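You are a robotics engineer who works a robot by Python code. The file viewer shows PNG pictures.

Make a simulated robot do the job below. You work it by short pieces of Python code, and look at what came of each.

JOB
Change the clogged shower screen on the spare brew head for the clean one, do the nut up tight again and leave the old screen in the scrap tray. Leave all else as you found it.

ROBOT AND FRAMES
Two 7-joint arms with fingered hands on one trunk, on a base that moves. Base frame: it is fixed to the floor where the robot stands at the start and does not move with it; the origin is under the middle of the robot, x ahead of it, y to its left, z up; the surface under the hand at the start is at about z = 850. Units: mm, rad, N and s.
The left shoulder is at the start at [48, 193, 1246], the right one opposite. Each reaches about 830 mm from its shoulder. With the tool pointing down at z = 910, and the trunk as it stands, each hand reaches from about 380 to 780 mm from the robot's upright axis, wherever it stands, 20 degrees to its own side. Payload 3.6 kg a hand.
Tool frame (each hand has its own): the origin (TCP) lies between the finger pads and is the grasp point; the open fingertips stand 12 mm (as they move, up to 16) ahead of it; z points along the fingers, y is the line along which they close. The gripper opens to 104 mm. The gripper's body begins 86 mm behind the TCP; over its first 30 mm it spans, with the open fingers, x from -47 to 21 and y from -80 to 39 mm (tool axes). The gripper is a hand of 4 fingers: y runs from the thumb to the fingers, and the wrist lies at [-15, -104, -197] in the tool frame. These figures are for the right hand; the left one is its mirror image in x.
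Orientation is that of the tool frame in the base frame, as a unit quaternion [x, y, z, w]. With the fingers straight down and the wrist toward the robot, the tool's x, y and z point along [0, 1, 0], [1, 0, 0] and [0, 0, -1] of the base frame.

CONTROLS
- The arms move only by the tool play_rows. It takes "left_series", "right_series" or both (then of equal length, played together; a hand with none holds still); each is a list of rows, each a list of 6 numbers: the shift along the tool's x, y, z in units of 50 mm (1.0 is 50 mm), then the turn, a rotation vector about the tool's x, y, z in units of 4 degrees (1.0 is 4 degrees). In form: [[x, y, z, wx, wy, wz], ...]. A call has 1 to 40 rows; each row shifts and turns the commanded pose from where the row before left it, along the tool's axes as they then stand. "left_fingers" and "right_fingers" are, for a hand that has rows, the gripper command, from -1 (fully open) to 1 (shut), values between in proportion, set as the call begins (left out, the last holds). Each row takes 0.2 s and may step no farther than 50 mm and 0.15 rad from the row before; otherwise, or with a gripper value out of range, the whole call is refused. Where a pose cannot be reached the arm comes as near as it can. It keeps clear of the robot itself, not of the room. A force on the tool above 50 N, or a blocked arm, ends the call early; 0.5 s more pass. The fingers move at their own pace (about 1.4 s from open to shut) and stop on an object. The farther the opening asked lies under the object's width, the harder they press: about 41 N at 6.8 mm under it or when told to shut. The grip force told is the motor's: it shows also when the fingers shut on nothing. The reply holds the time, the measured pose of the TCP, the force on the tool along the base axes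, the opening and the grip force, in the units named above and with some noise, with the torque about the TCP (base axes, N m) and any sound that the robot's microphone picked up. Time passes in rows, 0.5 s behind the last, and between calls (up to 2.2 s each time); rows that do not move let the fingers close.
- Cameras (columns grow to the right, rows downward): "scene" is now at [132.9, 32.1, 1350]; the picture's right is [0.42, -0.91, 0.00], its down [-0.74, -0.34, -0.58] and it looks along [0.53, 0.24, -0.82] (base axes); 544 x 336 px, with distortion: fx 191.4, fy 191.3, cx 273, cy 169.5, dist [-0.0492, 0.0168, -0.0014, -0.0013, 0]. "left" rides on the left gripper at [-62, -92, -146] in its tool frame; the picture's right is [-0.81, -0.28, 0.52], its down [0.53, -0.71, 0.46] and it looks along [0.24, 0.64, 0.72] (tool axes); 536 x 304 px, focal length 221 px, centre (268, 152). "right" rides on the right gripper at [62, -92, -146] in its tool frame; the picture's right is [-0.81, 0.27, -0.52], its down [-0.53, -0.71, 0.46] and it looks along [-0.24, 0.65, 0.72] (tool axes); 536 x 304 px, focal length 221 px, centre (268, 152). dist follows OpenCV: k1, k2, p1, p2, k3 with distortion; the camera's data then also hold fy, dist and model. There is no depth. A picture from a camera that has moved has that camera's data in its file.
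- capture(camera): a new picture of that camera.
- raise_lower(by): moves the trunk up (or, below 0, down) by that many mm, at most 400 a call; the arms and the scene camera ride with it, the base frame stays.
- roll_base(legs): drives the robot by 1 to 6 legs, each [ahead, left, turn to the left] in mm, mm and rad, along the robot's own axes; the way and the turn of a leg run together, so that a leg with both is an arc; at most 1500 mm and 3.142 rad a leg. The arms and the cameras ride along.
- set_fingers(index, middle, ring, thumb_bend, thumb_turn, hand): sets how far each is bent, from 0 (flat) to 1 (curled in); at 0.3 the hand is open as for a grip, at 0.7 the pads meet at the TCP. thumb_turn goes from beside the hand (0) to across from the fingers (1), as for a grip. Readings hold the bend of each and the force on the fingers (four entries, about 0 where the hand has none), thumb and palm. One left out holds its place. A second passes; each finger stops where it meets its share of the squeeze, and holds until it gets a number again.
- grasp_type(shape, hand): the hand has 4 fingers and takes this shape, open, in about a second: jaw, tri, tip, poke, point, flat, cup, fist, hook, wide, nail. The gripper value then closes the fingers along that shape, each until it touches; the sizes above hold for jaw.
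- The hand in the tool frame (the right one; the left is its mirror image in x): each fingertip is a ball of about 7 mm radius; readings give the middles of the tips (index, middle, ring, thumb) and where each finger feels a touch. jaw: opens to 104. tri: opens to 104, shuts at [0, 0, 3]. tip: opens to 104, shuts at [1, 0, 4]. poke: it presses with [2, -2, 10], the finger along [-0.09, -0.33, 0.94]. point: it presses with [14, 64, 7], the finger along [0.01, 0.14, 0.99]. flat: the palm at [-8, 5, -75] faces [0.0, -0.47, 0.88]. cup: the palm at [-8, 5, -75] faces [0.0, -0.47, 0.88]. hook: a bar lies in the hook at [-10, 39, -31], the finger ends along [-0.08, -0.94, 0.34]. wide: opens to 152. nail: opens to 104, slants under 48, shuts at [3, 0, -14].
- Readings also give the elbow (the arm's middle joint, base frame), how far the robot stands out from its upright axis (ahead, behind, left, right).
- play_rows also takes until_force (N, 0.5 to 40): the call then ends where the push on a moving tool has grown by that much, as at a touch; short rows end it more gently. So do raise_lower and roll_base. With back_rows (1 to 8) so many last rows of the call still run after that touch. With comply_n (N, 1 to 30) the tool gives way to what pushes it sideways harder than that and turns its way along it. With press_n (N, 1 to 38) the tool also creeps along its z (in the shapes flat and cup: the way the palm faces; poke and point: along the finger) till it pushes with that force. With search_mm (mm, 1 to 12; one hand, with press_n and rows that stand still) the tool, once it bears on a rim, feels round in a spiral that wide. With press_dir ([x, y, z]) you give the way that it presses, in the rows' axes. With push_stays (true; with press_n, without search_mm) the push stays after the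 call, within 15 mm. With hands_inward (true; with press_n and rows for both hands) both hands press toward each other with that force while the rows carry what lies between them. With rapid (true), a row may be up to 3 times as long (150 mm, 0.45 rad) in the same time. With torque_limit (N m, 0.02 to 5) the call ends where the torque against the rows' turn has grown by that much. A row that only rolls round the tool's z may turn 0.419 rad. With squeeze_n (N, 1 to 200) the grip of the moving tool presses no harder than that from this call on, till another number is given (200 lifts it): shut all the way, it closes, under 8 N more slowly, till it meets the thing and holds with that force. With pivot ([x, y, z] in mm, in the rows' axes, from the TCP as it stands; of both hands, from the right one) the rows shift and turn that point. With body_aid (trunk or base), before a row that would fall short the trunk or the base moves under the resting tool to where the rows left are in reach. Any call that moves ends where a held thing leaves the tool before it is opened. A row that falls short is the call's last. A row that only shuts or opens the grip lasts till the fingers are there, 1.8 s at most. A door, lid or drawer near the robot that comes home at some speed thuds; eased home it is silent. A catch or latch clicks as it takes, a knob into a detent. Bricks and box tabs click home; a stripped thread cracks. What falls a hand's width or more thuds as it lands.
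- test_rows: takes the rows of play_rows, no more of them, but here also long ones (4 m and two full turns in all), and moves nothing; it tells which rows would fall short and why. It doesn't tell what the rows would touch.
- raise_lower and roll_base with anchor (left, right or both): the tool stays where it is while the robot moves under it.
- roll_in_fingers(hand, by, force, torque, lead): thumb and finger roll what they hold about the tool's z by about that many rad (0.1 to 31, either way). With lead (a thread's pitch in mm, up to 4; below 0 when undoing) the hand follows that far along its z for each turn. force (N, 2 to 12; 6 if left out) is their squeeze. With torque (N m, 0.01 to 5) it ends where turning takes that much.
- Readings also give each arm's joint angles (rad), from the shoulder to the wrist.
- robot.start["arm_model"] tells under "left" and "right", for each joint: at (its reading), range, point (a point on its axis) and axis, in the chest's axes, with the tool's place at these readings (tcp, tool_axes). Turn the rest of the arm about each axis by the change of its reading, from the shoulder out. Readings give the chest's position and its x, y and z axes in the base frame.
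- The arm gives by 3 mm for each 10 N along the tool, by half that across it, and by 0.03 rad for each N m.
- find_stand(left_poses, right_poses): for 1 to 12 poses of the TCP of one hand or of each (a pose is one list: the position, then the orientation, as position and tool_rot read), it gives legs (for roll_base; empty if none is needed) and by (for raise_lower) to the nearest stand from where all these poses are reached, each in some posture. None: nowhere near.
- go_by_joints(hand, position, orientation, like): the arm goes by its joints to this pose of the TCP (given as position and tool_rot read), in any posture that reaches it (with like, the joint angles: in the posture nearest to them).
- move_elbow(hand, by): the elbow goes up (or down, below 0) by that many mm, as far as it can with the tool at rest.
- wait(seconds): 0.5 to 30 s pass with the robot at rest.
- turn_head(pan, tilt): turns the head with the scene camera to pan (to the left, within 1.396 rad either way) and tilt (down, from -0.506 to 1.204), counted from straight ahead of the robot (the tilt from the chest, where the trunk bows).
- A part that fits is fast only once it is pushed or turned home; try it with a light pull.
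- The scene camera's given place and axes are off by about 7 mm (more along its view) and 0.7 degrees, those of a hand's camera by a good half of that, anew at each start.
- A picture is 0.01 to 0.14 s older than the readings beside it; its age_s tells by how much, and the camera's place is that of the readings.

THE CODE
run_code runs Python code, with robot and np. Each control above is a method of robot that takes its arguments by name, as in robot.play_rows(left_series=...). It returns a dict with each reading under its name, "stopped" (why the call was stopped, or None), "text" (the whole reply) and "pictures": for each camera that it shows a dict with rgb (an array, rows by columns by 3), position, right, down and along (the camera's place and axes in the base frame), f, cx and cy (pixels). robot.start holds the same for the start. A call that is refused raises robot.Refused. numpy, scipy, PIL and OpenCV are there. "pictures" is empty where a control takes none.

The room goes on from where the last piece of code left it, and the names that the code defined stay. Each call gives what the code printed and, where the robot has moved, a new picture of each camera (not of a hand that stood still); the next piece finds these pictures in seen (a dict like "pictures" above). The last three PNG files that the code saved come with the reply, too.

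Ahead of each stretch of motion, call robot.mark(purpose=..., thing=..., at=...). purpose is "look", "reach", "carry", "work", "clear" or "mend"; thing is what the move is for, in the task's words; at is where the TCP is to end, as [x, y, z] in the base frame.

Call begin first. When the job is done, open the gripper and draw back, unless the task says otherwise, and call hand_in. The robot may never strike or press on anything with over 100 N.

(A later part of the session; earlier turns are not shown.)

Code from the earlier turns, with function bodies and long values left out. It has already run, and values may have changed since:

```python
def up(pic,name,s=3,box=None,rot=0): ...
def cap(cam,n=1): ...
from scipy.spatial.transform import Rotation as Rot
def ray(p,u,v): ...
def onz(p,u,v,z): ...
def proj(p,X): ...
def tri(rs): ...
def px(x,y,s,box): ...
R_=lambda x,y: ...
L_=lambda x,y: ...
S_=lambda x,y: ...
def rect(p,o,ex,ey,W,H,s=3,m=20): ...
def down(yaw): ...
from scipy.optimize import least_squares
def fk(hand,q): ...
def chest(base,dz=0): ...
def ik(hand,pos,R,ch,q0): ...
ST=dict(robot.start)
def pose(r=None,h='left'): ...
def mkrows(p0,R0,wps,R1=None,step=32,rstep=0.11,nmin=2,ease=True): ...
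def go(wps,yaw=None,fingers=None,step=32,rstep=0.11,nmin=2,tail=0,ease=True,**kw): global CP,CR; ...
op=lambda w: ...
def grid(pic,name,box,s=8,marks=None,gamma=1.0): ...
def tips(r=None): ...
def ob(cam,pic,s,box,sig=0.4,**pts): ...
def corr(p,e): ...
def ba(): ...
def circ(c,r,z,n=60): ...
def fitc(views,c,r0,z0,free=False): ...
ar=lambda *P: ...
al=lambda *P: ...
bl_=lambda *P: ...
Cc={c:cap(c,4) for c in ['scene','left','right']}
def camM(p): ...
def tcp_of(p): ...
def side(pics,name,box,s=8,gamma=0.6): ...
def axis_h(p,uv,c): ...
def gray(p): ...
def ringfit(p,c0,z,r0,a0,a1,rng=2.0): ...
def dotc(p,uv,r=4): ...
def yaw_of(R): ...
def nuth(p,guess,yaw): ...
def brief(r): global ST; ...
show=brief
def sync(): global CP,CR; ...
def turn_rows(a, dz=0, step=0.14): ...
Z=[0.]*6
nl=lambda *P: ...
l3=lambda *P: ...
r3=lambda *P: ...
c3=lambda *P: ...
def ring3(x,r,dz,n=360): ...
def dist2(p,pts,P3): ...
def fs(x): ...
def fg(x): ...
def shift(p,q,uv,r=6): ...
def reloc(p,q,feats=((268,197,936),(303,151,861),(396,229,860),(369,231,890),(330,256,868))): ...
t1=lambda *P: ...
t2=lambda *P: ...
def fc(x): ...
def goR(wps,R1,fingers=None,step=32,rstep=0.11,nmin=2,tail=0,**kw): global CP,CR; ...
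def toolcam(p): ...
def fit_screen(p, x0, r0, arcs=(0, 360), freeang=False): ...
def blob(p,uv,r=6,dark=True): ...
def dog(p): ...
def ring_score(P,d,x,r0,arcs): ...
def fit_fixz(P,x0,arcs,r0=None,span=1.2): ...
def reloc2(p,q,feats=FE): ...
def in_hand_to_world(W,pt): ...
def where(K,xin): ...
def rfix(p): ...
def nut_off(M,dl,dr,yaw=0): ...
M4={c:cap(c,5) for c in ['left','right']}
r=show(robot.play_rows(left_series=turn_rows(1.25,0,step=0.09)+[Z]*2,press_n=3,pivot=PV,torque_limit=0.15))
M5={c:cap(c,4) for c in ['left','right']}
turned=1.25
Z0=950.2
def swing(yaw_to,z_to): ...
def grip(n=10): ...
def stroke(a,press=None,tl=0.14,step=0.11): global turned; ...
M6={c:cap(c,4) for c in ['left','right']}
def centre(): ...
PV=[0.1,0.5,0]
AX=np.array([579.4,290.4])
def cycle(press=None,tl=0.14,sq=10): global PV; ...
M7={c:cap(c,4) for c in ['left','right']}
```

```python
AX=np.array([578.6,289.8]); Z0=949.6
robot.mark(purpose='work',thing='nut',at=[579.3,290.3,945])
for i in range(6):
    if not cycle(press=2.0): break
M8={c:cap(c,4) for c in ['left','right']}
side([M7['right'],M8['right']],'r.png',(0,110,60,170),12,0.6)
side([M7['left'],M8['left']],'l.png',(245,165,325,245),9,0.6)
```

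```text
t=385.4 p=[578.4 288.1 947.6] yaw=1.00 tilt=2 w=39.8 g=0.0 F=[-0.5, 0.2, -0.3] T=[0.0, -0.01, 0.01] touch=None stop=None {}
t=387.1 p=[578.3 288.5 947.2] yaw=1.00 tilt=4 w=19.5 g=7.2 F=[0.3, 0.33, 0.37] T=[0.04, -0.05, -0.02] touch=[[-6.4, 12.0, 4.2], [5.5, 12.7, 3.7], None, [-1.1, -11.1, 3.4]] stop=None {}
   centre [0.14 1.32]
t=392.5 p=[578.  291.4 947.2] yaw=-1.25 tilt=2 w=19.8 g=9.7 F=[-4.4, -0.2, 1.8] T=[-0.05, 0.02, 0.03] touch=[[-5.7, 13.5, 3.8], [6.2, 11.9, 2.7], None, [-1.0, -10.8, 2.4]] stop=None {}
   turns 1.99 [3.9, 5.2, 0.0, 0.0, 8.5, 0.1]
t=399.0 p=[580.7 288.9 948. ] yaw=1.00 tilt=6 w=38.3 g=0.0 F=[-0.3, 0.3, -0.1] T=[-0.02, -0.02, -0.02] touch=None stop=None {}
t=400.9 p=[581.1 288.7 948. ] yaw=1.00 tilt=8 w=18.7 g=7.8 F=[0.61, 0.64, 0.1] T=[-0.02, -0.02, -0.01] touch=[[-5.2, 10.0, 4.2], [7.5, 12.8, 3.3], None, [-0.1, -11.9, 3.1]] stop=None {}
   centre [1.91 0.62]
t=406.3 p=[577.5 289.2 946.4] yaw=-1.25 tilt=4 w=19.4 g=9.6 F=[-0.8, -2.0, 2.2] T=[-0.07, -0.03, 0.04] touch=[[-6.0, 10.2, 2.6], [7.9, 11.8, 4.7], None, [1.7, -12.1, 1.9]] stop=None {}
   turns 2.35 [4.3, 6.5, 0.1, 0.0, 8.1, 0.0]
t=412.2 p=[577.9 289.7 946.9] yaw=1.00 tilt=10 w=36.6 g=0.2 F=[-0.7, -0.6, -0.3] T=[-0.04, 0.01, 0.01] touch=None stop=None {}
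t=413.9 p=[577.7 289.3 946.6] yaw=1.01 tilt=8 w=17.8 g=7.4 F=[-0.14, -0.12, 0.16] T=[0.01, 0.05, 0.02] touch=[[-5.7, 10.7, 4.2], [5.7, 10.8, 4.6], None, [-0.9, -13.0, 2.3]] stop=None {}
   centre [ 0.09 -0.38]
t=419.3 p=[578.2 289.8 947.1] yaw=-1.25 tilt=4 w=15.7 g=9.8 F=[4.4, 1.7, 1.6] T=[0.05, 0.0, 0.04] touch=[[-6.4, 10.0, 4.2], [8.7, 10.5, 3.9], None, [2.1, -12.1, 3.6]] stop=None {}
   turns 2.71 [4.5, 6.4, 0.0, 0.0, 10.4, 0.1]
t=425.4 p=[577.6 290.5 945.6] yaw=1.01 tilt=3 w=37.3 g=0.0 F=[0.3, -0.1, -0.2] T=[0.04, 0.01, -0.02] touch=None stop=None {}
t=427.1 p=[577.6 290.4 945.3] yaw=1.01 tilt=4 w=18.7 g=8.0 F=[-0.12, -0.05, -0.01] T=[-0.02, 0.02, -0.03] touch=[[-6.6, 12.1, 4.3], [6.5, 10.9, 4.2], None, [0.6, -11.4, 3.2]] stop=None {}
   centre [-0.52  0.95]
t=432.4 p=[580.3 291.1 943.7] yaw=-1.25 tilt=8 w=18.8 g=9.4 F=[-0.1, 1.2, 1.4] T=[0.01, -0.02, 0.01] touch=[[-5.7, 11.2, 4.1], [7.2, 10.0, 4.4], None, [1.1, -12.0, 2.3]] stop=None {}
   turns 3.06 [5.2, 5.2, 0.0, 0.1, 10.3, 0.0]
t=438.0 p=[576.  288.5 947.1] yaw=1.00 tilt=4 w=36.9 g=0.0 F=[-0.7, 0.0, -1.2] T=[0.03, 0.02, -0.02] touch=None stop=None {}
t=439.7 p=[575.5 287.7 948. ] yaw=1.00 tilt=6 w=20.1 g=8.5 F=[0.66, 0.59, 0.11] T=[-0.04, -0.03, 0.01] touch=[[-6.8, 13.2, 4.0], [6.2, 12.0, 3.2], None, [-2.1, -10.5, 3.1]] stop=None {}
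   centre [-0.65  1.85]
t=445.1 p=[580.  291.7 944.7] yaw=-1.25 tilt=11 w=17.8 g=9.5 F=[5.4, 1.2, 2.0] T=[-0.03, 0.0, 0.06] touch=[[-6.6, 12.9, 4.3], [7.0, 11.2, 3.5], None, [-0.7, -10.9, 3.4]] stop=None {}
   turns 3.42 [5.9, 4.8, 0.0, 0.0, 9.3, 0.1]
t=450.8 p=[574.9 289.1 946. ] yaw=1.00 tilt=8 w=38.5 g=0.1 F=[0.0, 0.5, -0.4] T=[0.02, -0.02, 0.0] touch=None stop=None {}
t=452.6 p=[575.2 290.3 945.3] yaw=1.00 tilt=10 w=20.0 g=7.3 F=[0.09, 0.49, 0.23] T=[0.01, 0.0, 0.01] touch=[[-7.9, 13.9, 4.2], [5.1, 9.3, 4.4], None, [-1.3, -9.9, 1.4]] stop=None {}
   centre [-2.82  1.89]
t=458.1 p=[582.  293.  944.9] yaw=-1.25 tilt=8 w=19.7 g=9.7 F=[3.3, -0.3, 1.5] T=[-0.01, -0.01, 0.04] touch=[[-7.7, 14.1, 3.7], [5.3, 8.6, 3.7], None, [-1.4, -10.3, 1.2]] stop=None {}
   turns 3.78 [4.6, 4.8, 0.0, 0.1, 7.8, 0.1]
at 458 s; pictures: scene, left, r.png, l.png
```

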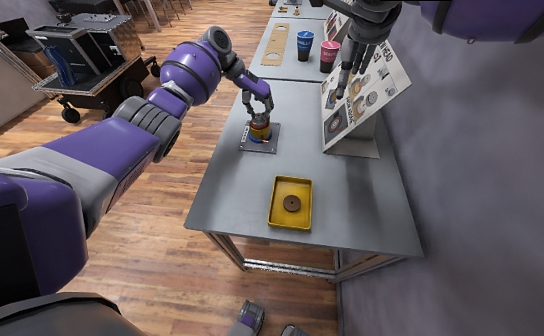

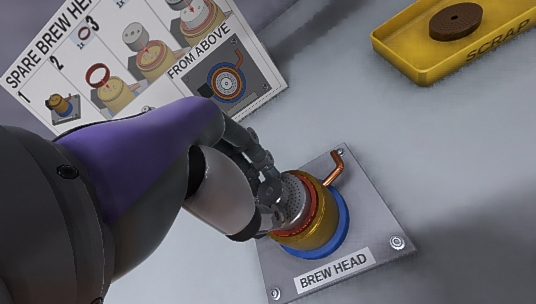

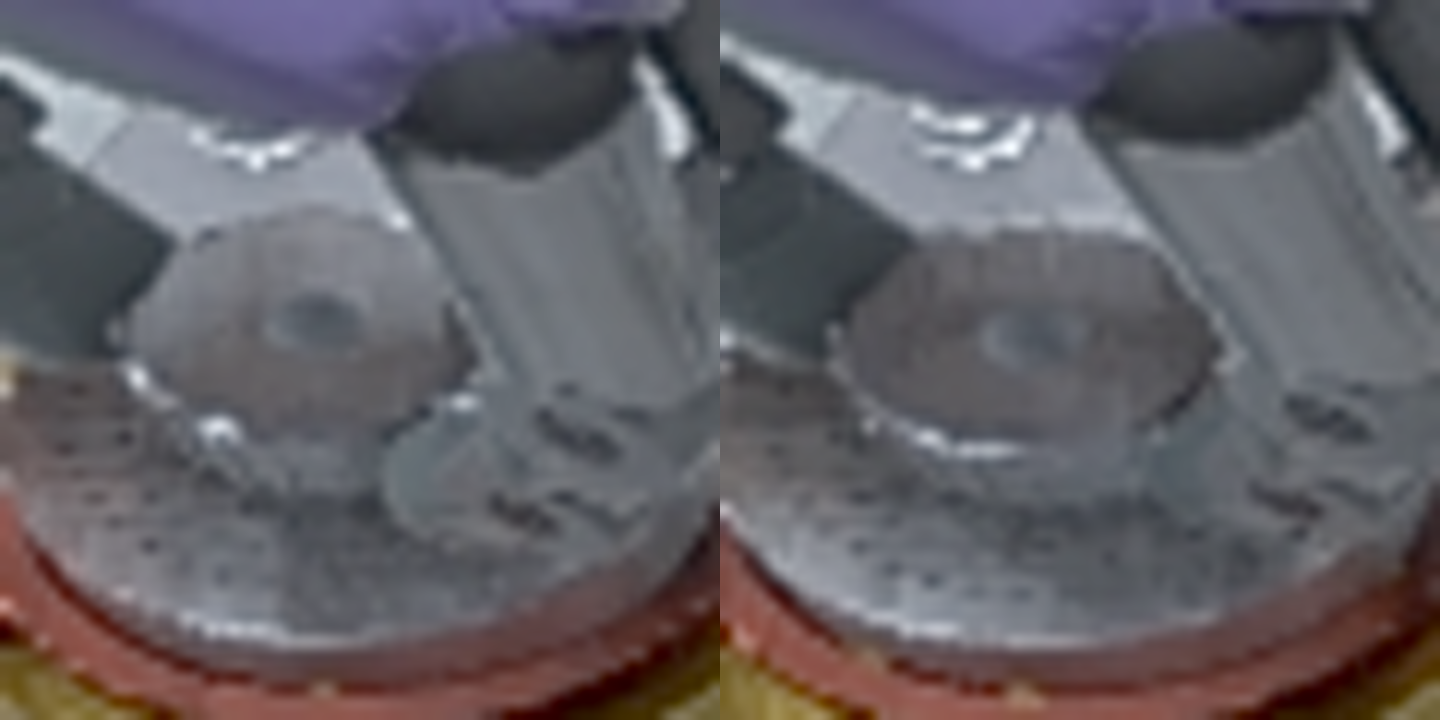

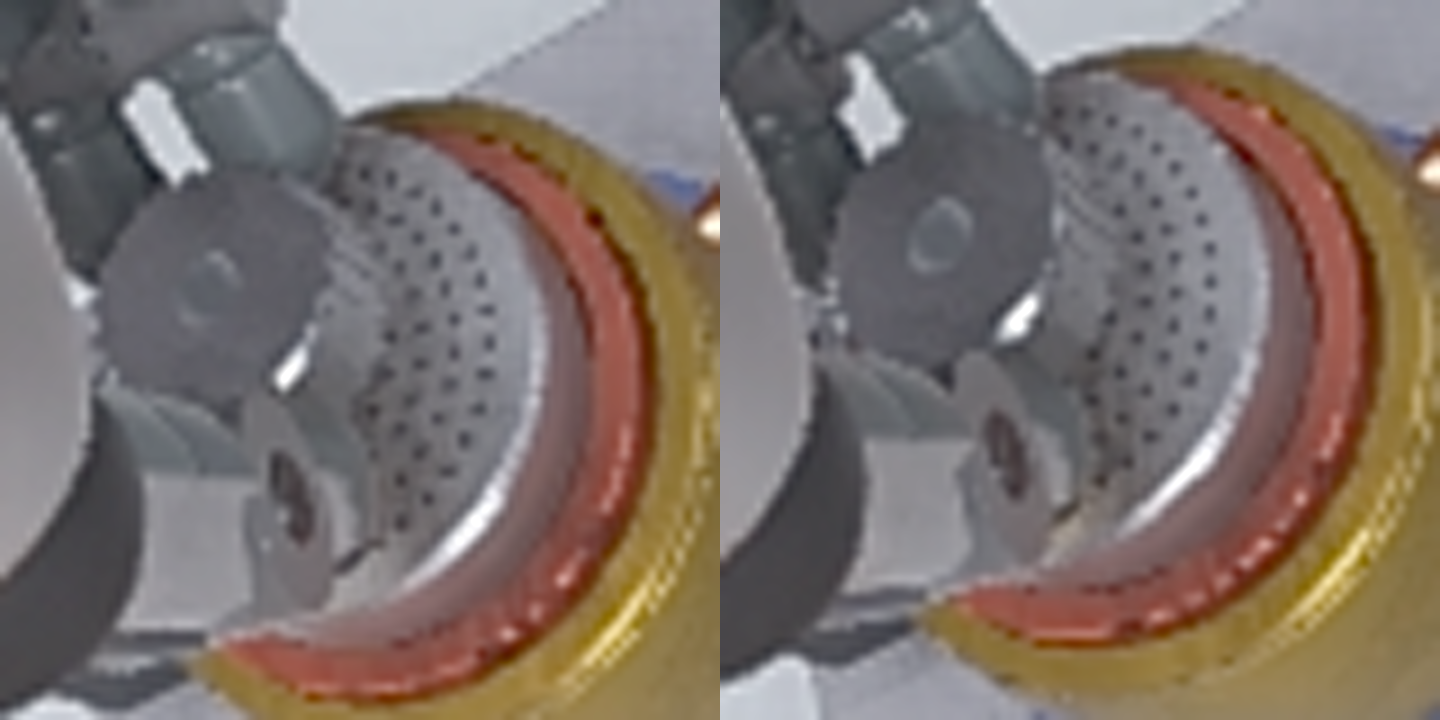

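```python
AX0=np.array([578.9,290.1]); Z0=949.8
def cycle2(**kw):
    global AX
    AX=AX0+0.45*np.array(ST['left_contact_force'][:2]); return cycle(**kw)
for i in range(6):
    if not cycle2(press=2.0,tl=0.13): break
M9={c:cap(c,4) for c in ['left','right']}
side([Cc['right'],M9['right']],'r.png',(0,110,60,170),12,0.6)
side([M8['left'],M9['left']],'l.png',(245,165,325,245),9,0.6)
```

```text
t=463.4 p=[577.9 289.4 945.7] yaw=1.01 tilt=4 w=39.3 g=0.0 F=[-0.1, -0.2, -0.8] T=[-0.03, 0.01, 0.0] touch=None stop=None {}
t=465.4 p=[577.6 289.8 947.1] yaw=1.00 tilt=4 w=20.4 g=6.7 F=[0.26, 0.58, 0.11] T=[0.02, 0.01, 0.01] touch=[[-4.5, 12.5, 3.5], [4.9, 11.6, 4.2], None, [0.7, -12.4, 2.4]] stop=None {}
   centre [-0.27  0.31]
t=470.7 p=[580.3 290.  944.5] yaw=-1.25 tilt=3 w=19.9 g=10.1 F=[0.5, -0.7, 2.1] T=[-0.01, -0.04, 0.04] touch=[[-4.7, 11.6, 4.3], [4.9, 10.9, 3.5], None, [0.2, -11.8, 2.1]] stop=None {}
   turns 4.14 [4.7, 7.9, 0.0, 0.0, 8.1, 0.1]
t=476.1 p=[577.9 287.9 946.9] yaw=1.00 tilt=6 w=38.9 g=0.0 F=[0.5, -0.4, 0.0] T=[-0.01, 0.0, 0.0] touch=None stop=None {}
t=478.0 p=[579.5 289.4 946.3] yaw=0.99 tilt=6 w=17.5 g=10.0 F=[0.64, 0.69, 0.26] T=[0.04, -0.03, 0.02] touch=[[-5.6, 11.4, 4.3], [6.2, 12.3, 4.0], None, [1.2, -12.2, 3.4]] stop=None {}
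   centre [0.62 0.58]
t=483.4 p=[579.  290.  943.6] yaw=-1.25 tilt=4 w=18.4 g=9.8 F=[0.8, -0.6, 3.2] T=[-0.03, -0.03, 0.01] touch=[[-5.8, 10.0, 4.5], [7.4, 12.2, 4.0], None, [1.2, -12.1, 1.7]] stop=None {}
   turns 4.5 [5.8, 5.7, 0.0, 0.1, 8.6, 0.1]
t=489.1 p=[577.7 289.1 945.2] yaw=1.00 tilt=4 w=36.9 g=0.0 F=[-0.2, 0.0, -0.3] T=[0.0, 0.03, 0.01] touch=None stop=None {}
t=490.6 p=[579.  291.2 945.7] yaw=1.00 tilt=6 w=19.1 g=9.5 F=[0.78, 0.59, 0.23] T=[0.01, -0.03, -0.01] touch=[[-7.0, 11.9, 3.8], [6.2, 10.7, 2.9], None, [0.0, -12.1, 3.0]] stop=None {}
   centre [-0.7   0.55]
t=495.9 p=[579.3 290.2 944.7] yaw=-1.25 tilt=6 w=16.9 g=10.2 F=[3.4, -0.1, 1.1] T=[0.0, 0.0, 0.05] touch=[[-7.3, 11.5, 3.8], [5.7, 11.2, 4.4], None, [1.4, -11.6, 2.8]] stop=None {}
   turns 4.85 [5.5, 6.3, 0.0, 0.1, 8.4, 0.0]
t=502.1 p=[580.4 290.6 943.9] yaw=1.00 tilt=3 w=39.2 g=0.1 F=[-0.1, 0.7, -0.4] T=[0.0, 0.04, 0.0] touch=None stop=None {}
t=503.8 p=[580.7 290.8 944. ] yaw=1.00 tilt=0 w=20.6 g=4.6 F=[0.2, 0.29, 0.06] T=[0.0, -0.02, 0.01] touch=[[-6.4, 9.1, 4.7], [6.8, 10.4, 3.3], None, [1.8, -13.7, 3.7]] stop=None {}
   centre [ 0.76 -0.92]
t=509.4 p=[579.6 287.4 942.7] yaw=-0.89 tilt=2 w=17.5 g=10.2 F=[0.1, 0.0, 1.8] T=[0.01, -0.02, 0.13] touch=[[-6.8, 10.1, 5.2], [7.5, 10.0, 2.4], None, [1.4, -14.1, 3.1]] stop=stopped in row 21 (left hand): the torque grew by the amount asked; the commanded pose is now the measured one {'stopped in row 21 (left hand)': 'the torque grew by the amount asked; the commanded pose is now the measured one'}
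   turns 5.16 [4.3, 6.3, 0.0, 0.0, 10.6, 0.0]
at 510 s; pictures: scene, left, r.png, l.png
```

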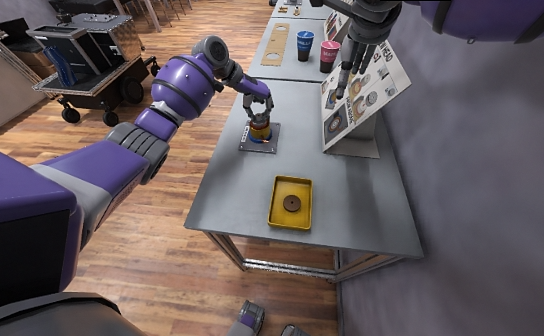

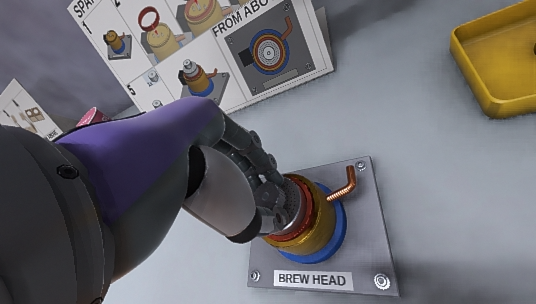

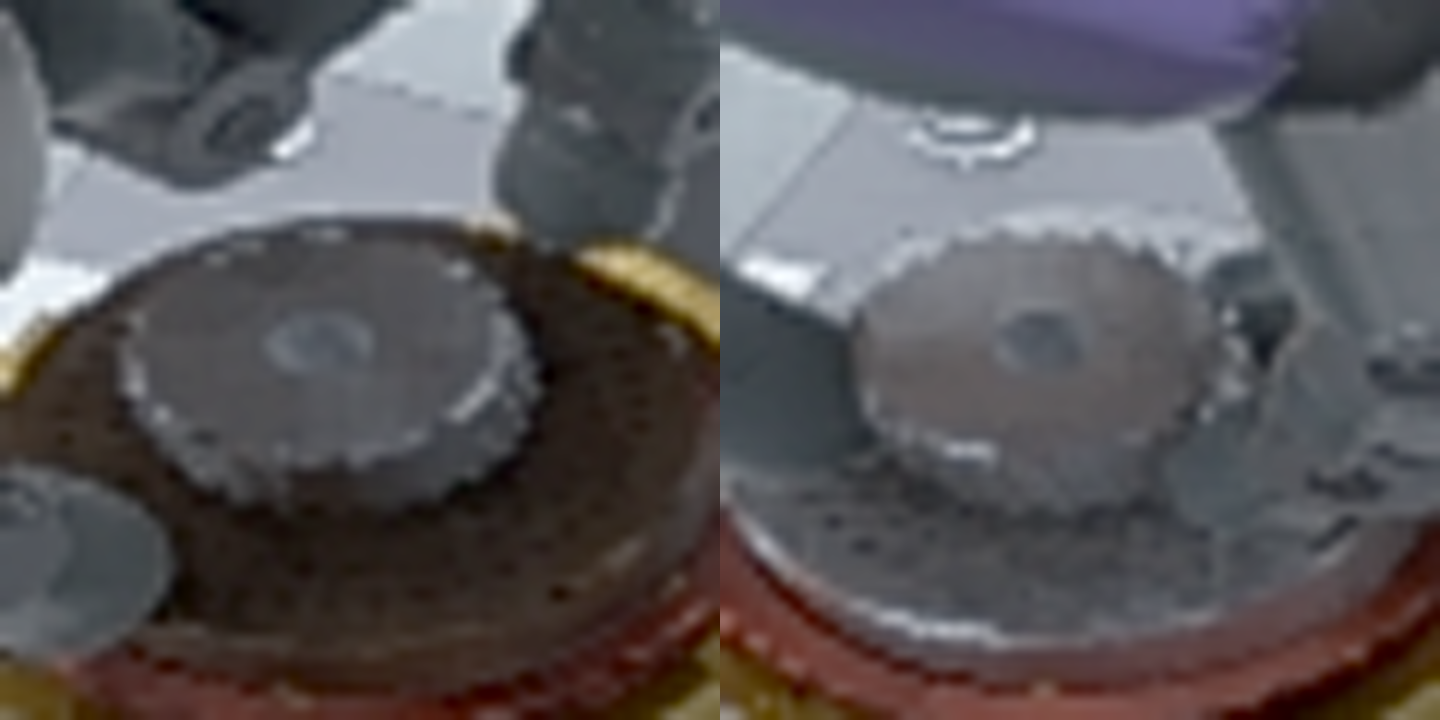

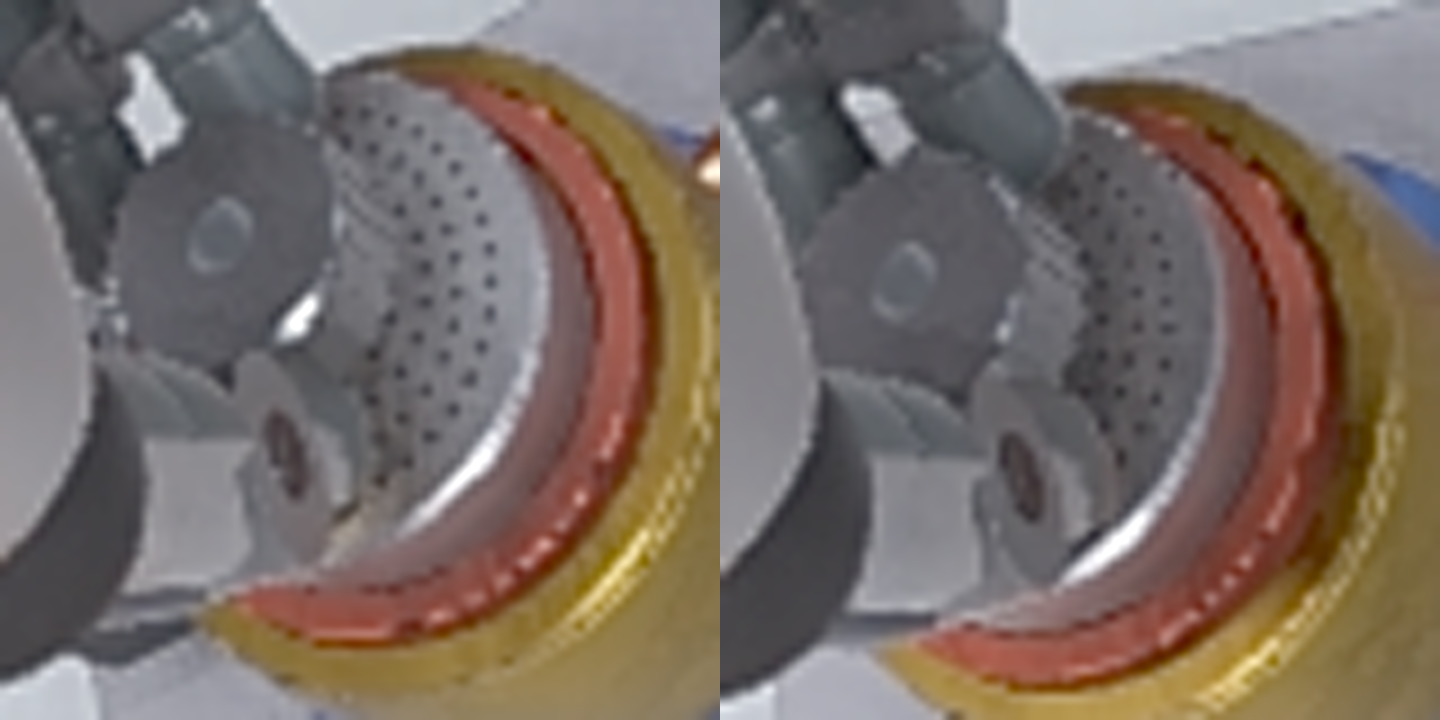

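```python
robot.mark(purpose='work',thing='nut',at=[579.5,288,942.7])
r=show(robot.play_rows(left_series=[Z]+[[0,0,0,0,0,0.04/np.radians(4)]]*5+[Z]*2,left_fingers=1.0,squeeze_n=26,pivot=[0.8,-1.3,0],torque_limit=0.17))
print(r['left_finger forces'],r['left_fingertips'])
M10={c:cap(c,5) for c in ['left','right']}
side([M9['right'],M10['right']],'r.png',(5,120,50,160),16,0.6)
side([M9['left'],M10['left']],'l.png',(245,170,305,230),12,0.6)
```

```text
t=511.5 p=[576.8 289.1 943. ] yaw=-1.09 tilt=3 w=14.5 g=26.0 F=[-1.88, -0.04, -0.03] T=[-0.03, 0.03, 0.06] touch=[[-7.8, 9.0, 3.2], [9.4, 9.4, 3.6], None, [2.1, -12.1, 2.1]] stop=None {}
[9.4, 12.2, 0.0, 0.0, 23.4, 0.1] [[-9.3, 12.2, 4.1], [11.4, 14.1, 3.6], [25.5, -4.7, -66.2], [0.0, -17.1, 2.3]]
at 512 s; pictures: scene, left, r.png, l.png
```

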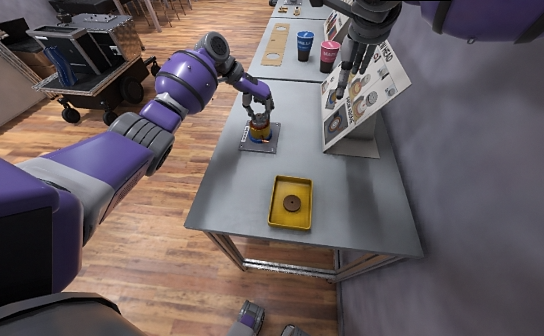

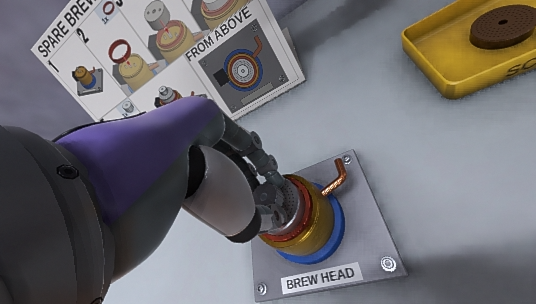

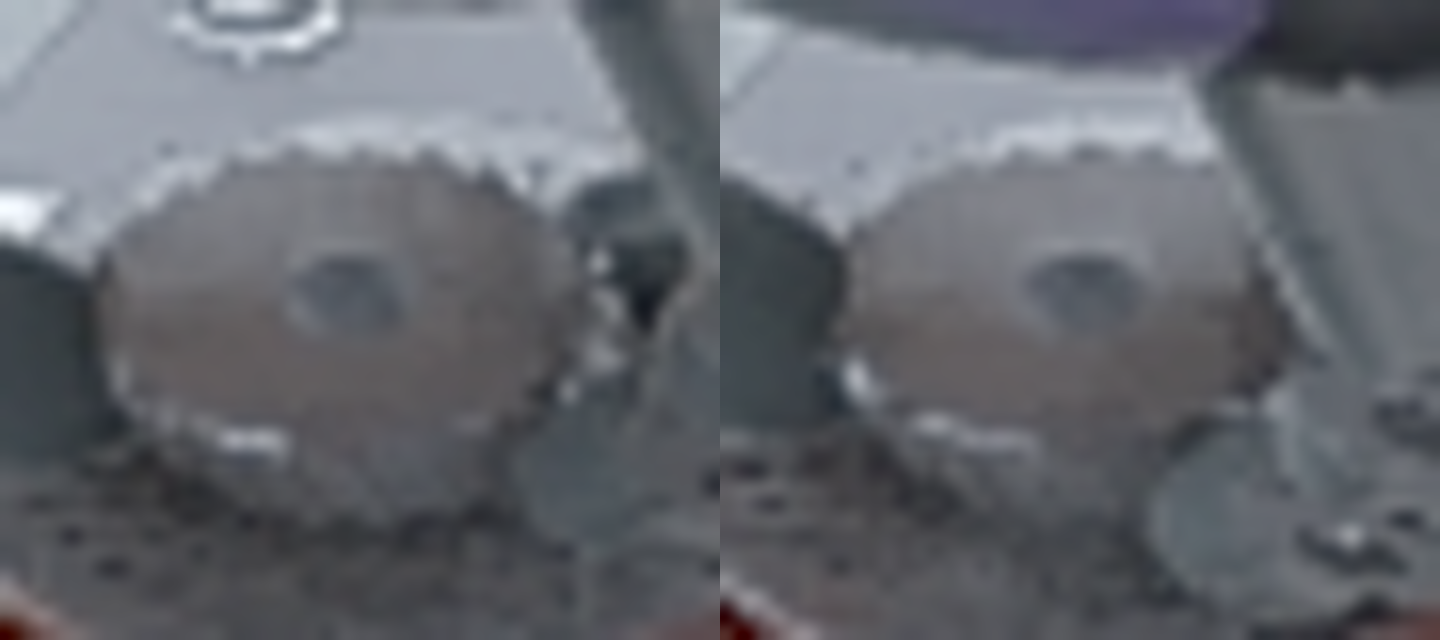

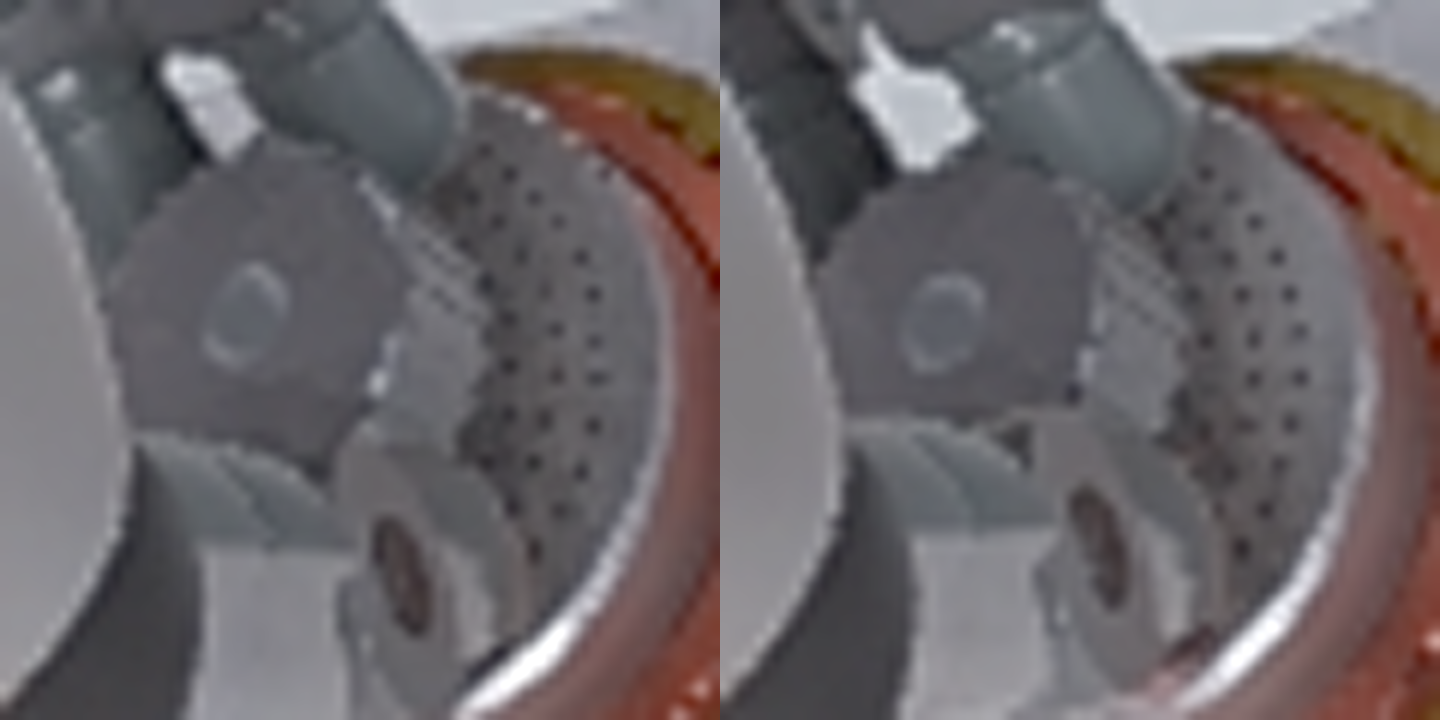

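```python
r=show(robot.play_rows(left_series=[[0,0,0,0,0,0.05/np.radians(4)]]*7,pivot=[1.2,-0.8,0],torque_limit=0.2))
print(r['left_finger forces'],r['left_fingertips'])
M11={c:cap(c,5) for c in ['left','right']}
side([M10['right'],M11['right']],'r.png',(5,120,50,160),16,0.6)
side([M10['left'],M11['left']],'l.png',(245,170,305,230),12,0.6)
```

```text
t=513.5 p=[576.9 289.7 943.8] yaw=-1.43 tilt=0 w=13.8 g=26.2 F=[-4.2, 2.1, -0.2] T=[-0.05, 0.04, 0.19] touch=[[-5.1, 9.8, 4.5], [10.1, 10.0, 2.8], None, [-0.1, -12.6, 2.6]] stop=None {}
[10.7, 17.5, 0.0, 0.0, 25.9, 0.1] [[-9.3, 12.2, 4.1], [12.1, 12.6, 3.0], [25.5, -4.7, -66.2], [-4.2, -14.9, 1.7]]
at 513 s; pictures: scene, left, r.png, l.png
```

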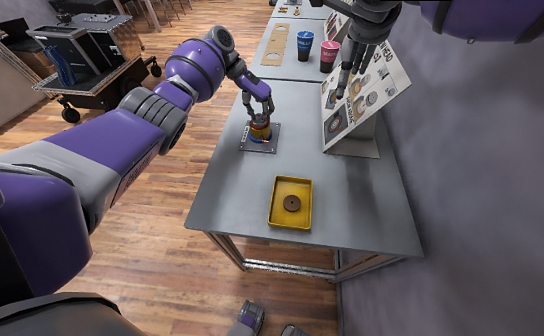

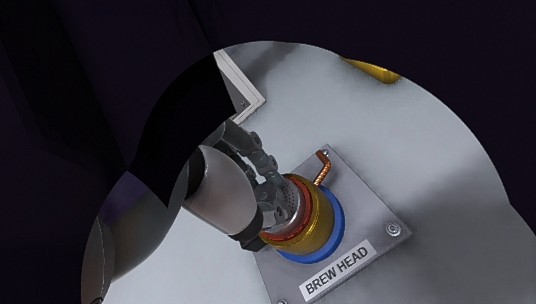

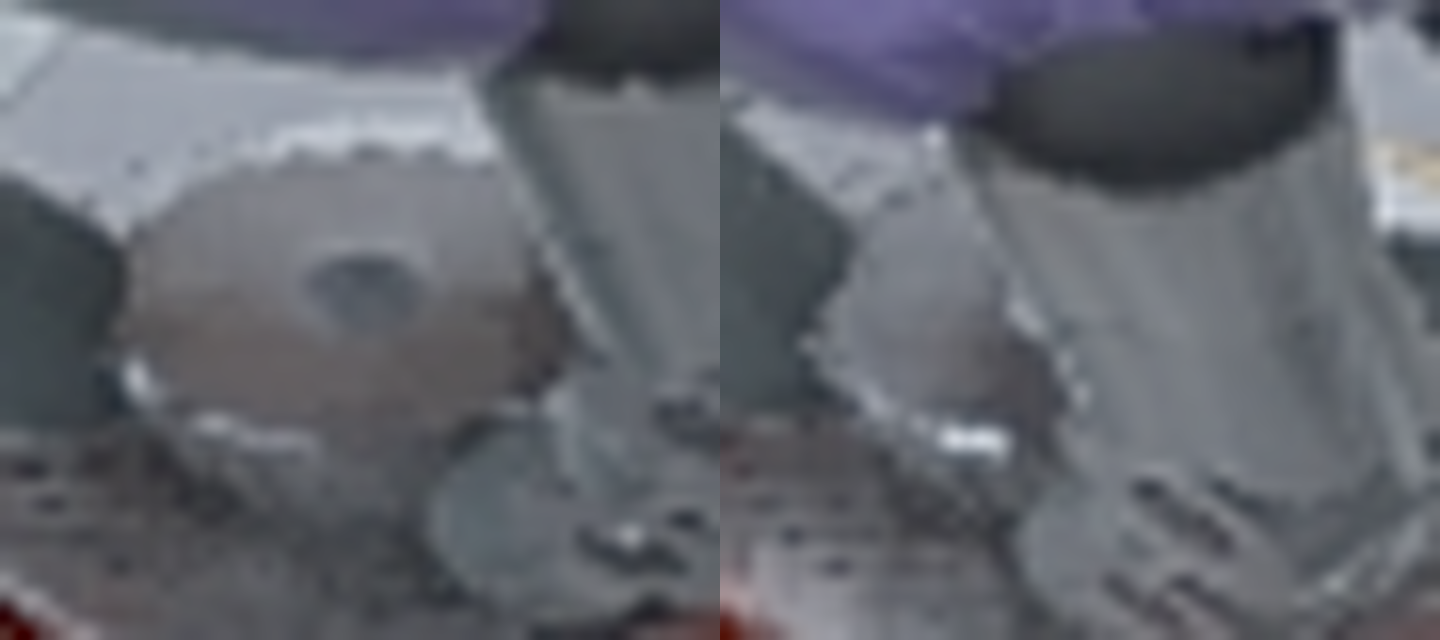

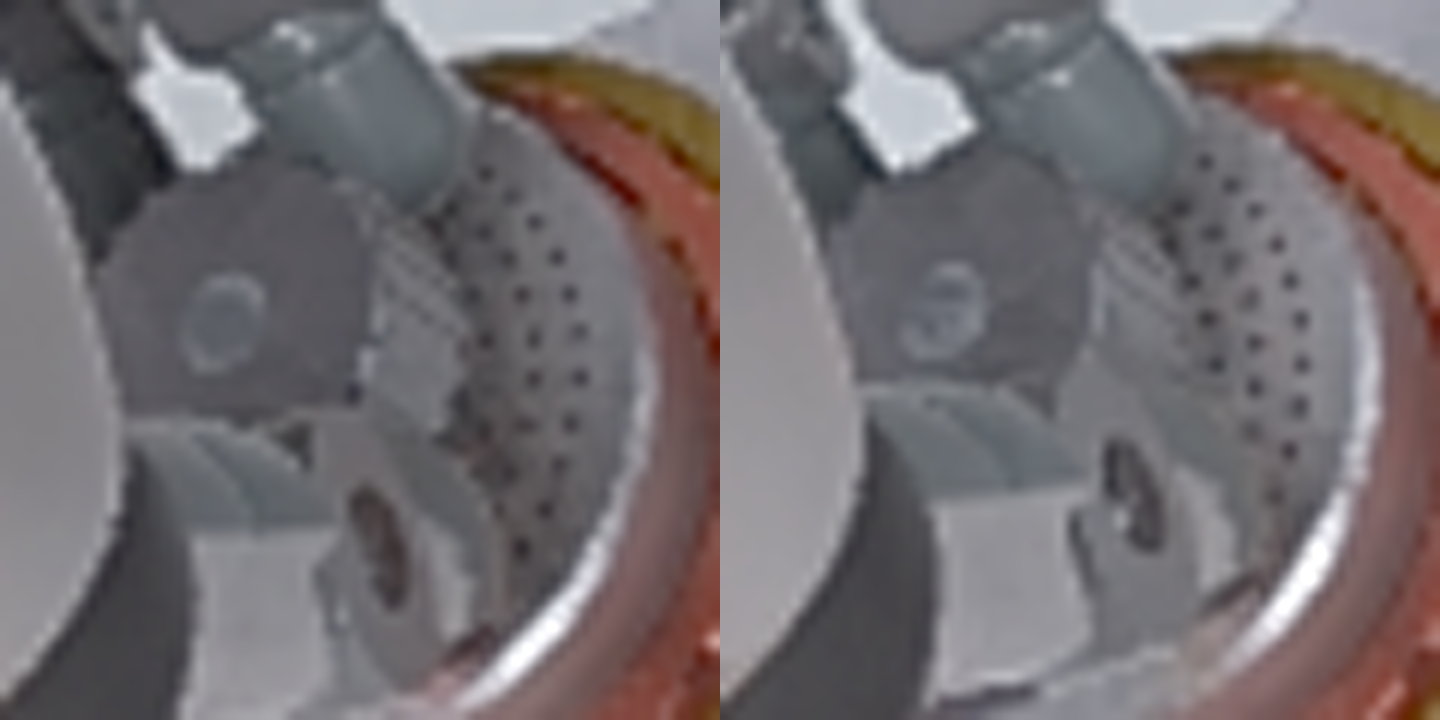

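```python
PV=[0.1,0.5,0]; AX=AX0+0.45*np.array(ST['left_contact_force'][:2])+[0.3,0.3]
swing(0.1,944.6)
M12={c:cap(c,6) for c in ['left','right']}
ok=grip(22); c_=centre(); print(ok,c_,ST['left_fingertips'])
M13={c:cap(c,6) for c in ['left','right']}
side([Cc['right'],M12['right']],'r.png',(0,118,55,165),13,0.6)
side([Cc['left'],M12['left']],'l.png',(245,165,325,245),9,0.6)
```

```text
t=517.7 p=[579.2 289.8 944.7] yaw=0.09 tilt=3 w=38.9 g=0.1 F=[-0.1, 0.2, 0.5] T=[0.01, 0.01, 0.02] touch=None stop=None {}
t=519.4 p=[579.  289.4 944.2] yaw=0.09 tilt=3 w=17.6 g=16.2 F=[0.36, -0.1, 0.17] T=[-0.02, 0.04, -0.02] touch=[[-6.3, 12.9, 3.8], [6.6, 10.4, 2.6], None, [0.9, -11.2, 2.2]] stop=None {}
True [-0.99  1.11] [[-10.5, 15.9, 3.6], [9.5, 13.1, 2.7], [25.0, -6.5, -59.5], [-0.7, -15.1, 1.7]]
at 519 s; pictures: scene, left, r.png, l.png
```

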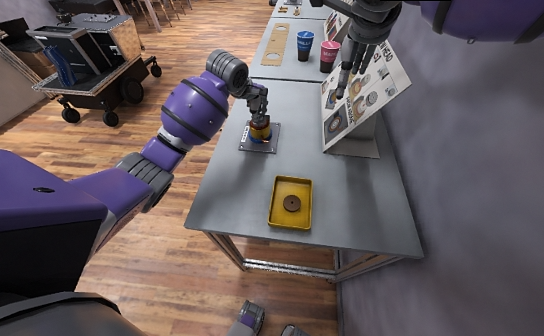

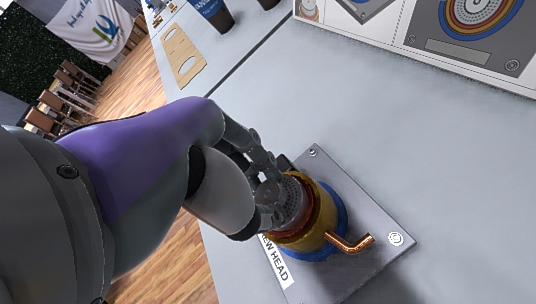

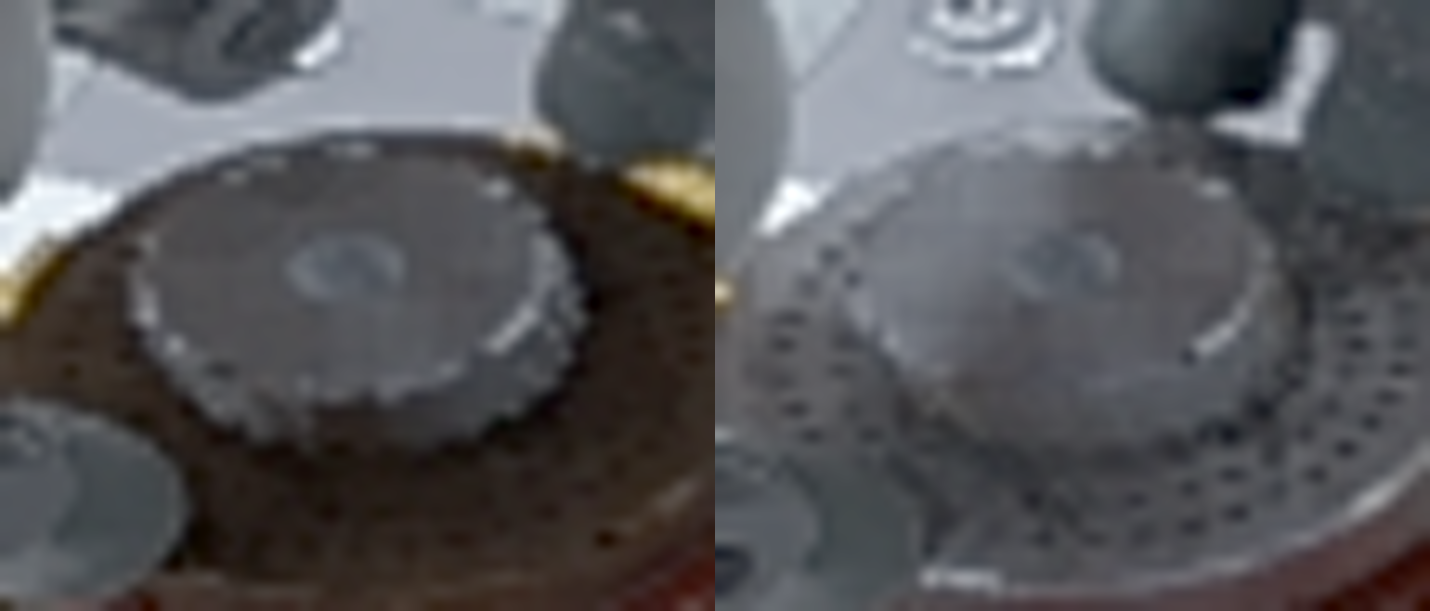

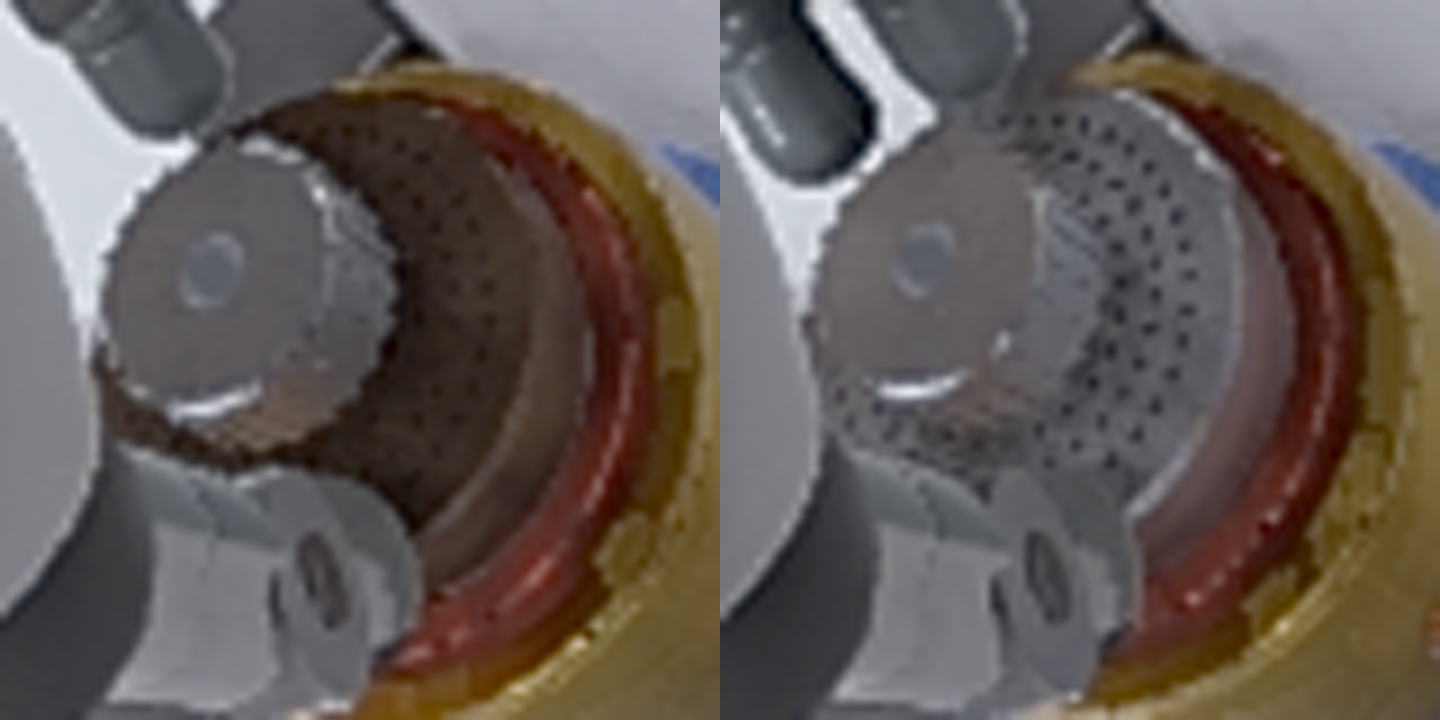

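```python
r=show(robot.play_rows(left_series=[[0,0,0,0,0,0.05/np.radians(4)]]*18,pivot=[-0.7,1.0,0],torque_limit=0.27,squeeze_n=26,left_fingers=1.0))
print(r['left_finger forces'],r['left_fingertips'])
M14={c:cap(c,6) for c in ['left','right']}
side([M13['right'],M14['right']],'r.png',(5,120,50,160),16,0.6)
side([M13['left'],M14['left']],'l.png',(245,170,305,230),12,0.6)
```

```text
t=525.8 p=[578.4 291.3 944. ] yaw=-0.80 tilt=4 w=14.0 g=25.6 F=[0.9, 3.0, 0.4] T=[0.0, -0.07, 0.25] touch=[[-6.4, 11.9, 4.4], [5.5, 10.6, 3.4], None, [0.2, -10.9, 2.6]] stop=None {}
[11.9, 20.2, 0.0, 0.1, 24.8, 0.0] [[-10.0, 15.1, 3.8], [9.1, 13.7, 3.5], [24.9, -4.2, -66.2], [0.7, -15.3, 2.6]]
at 526 s; pictures: scene, left, r.png, l.png
```

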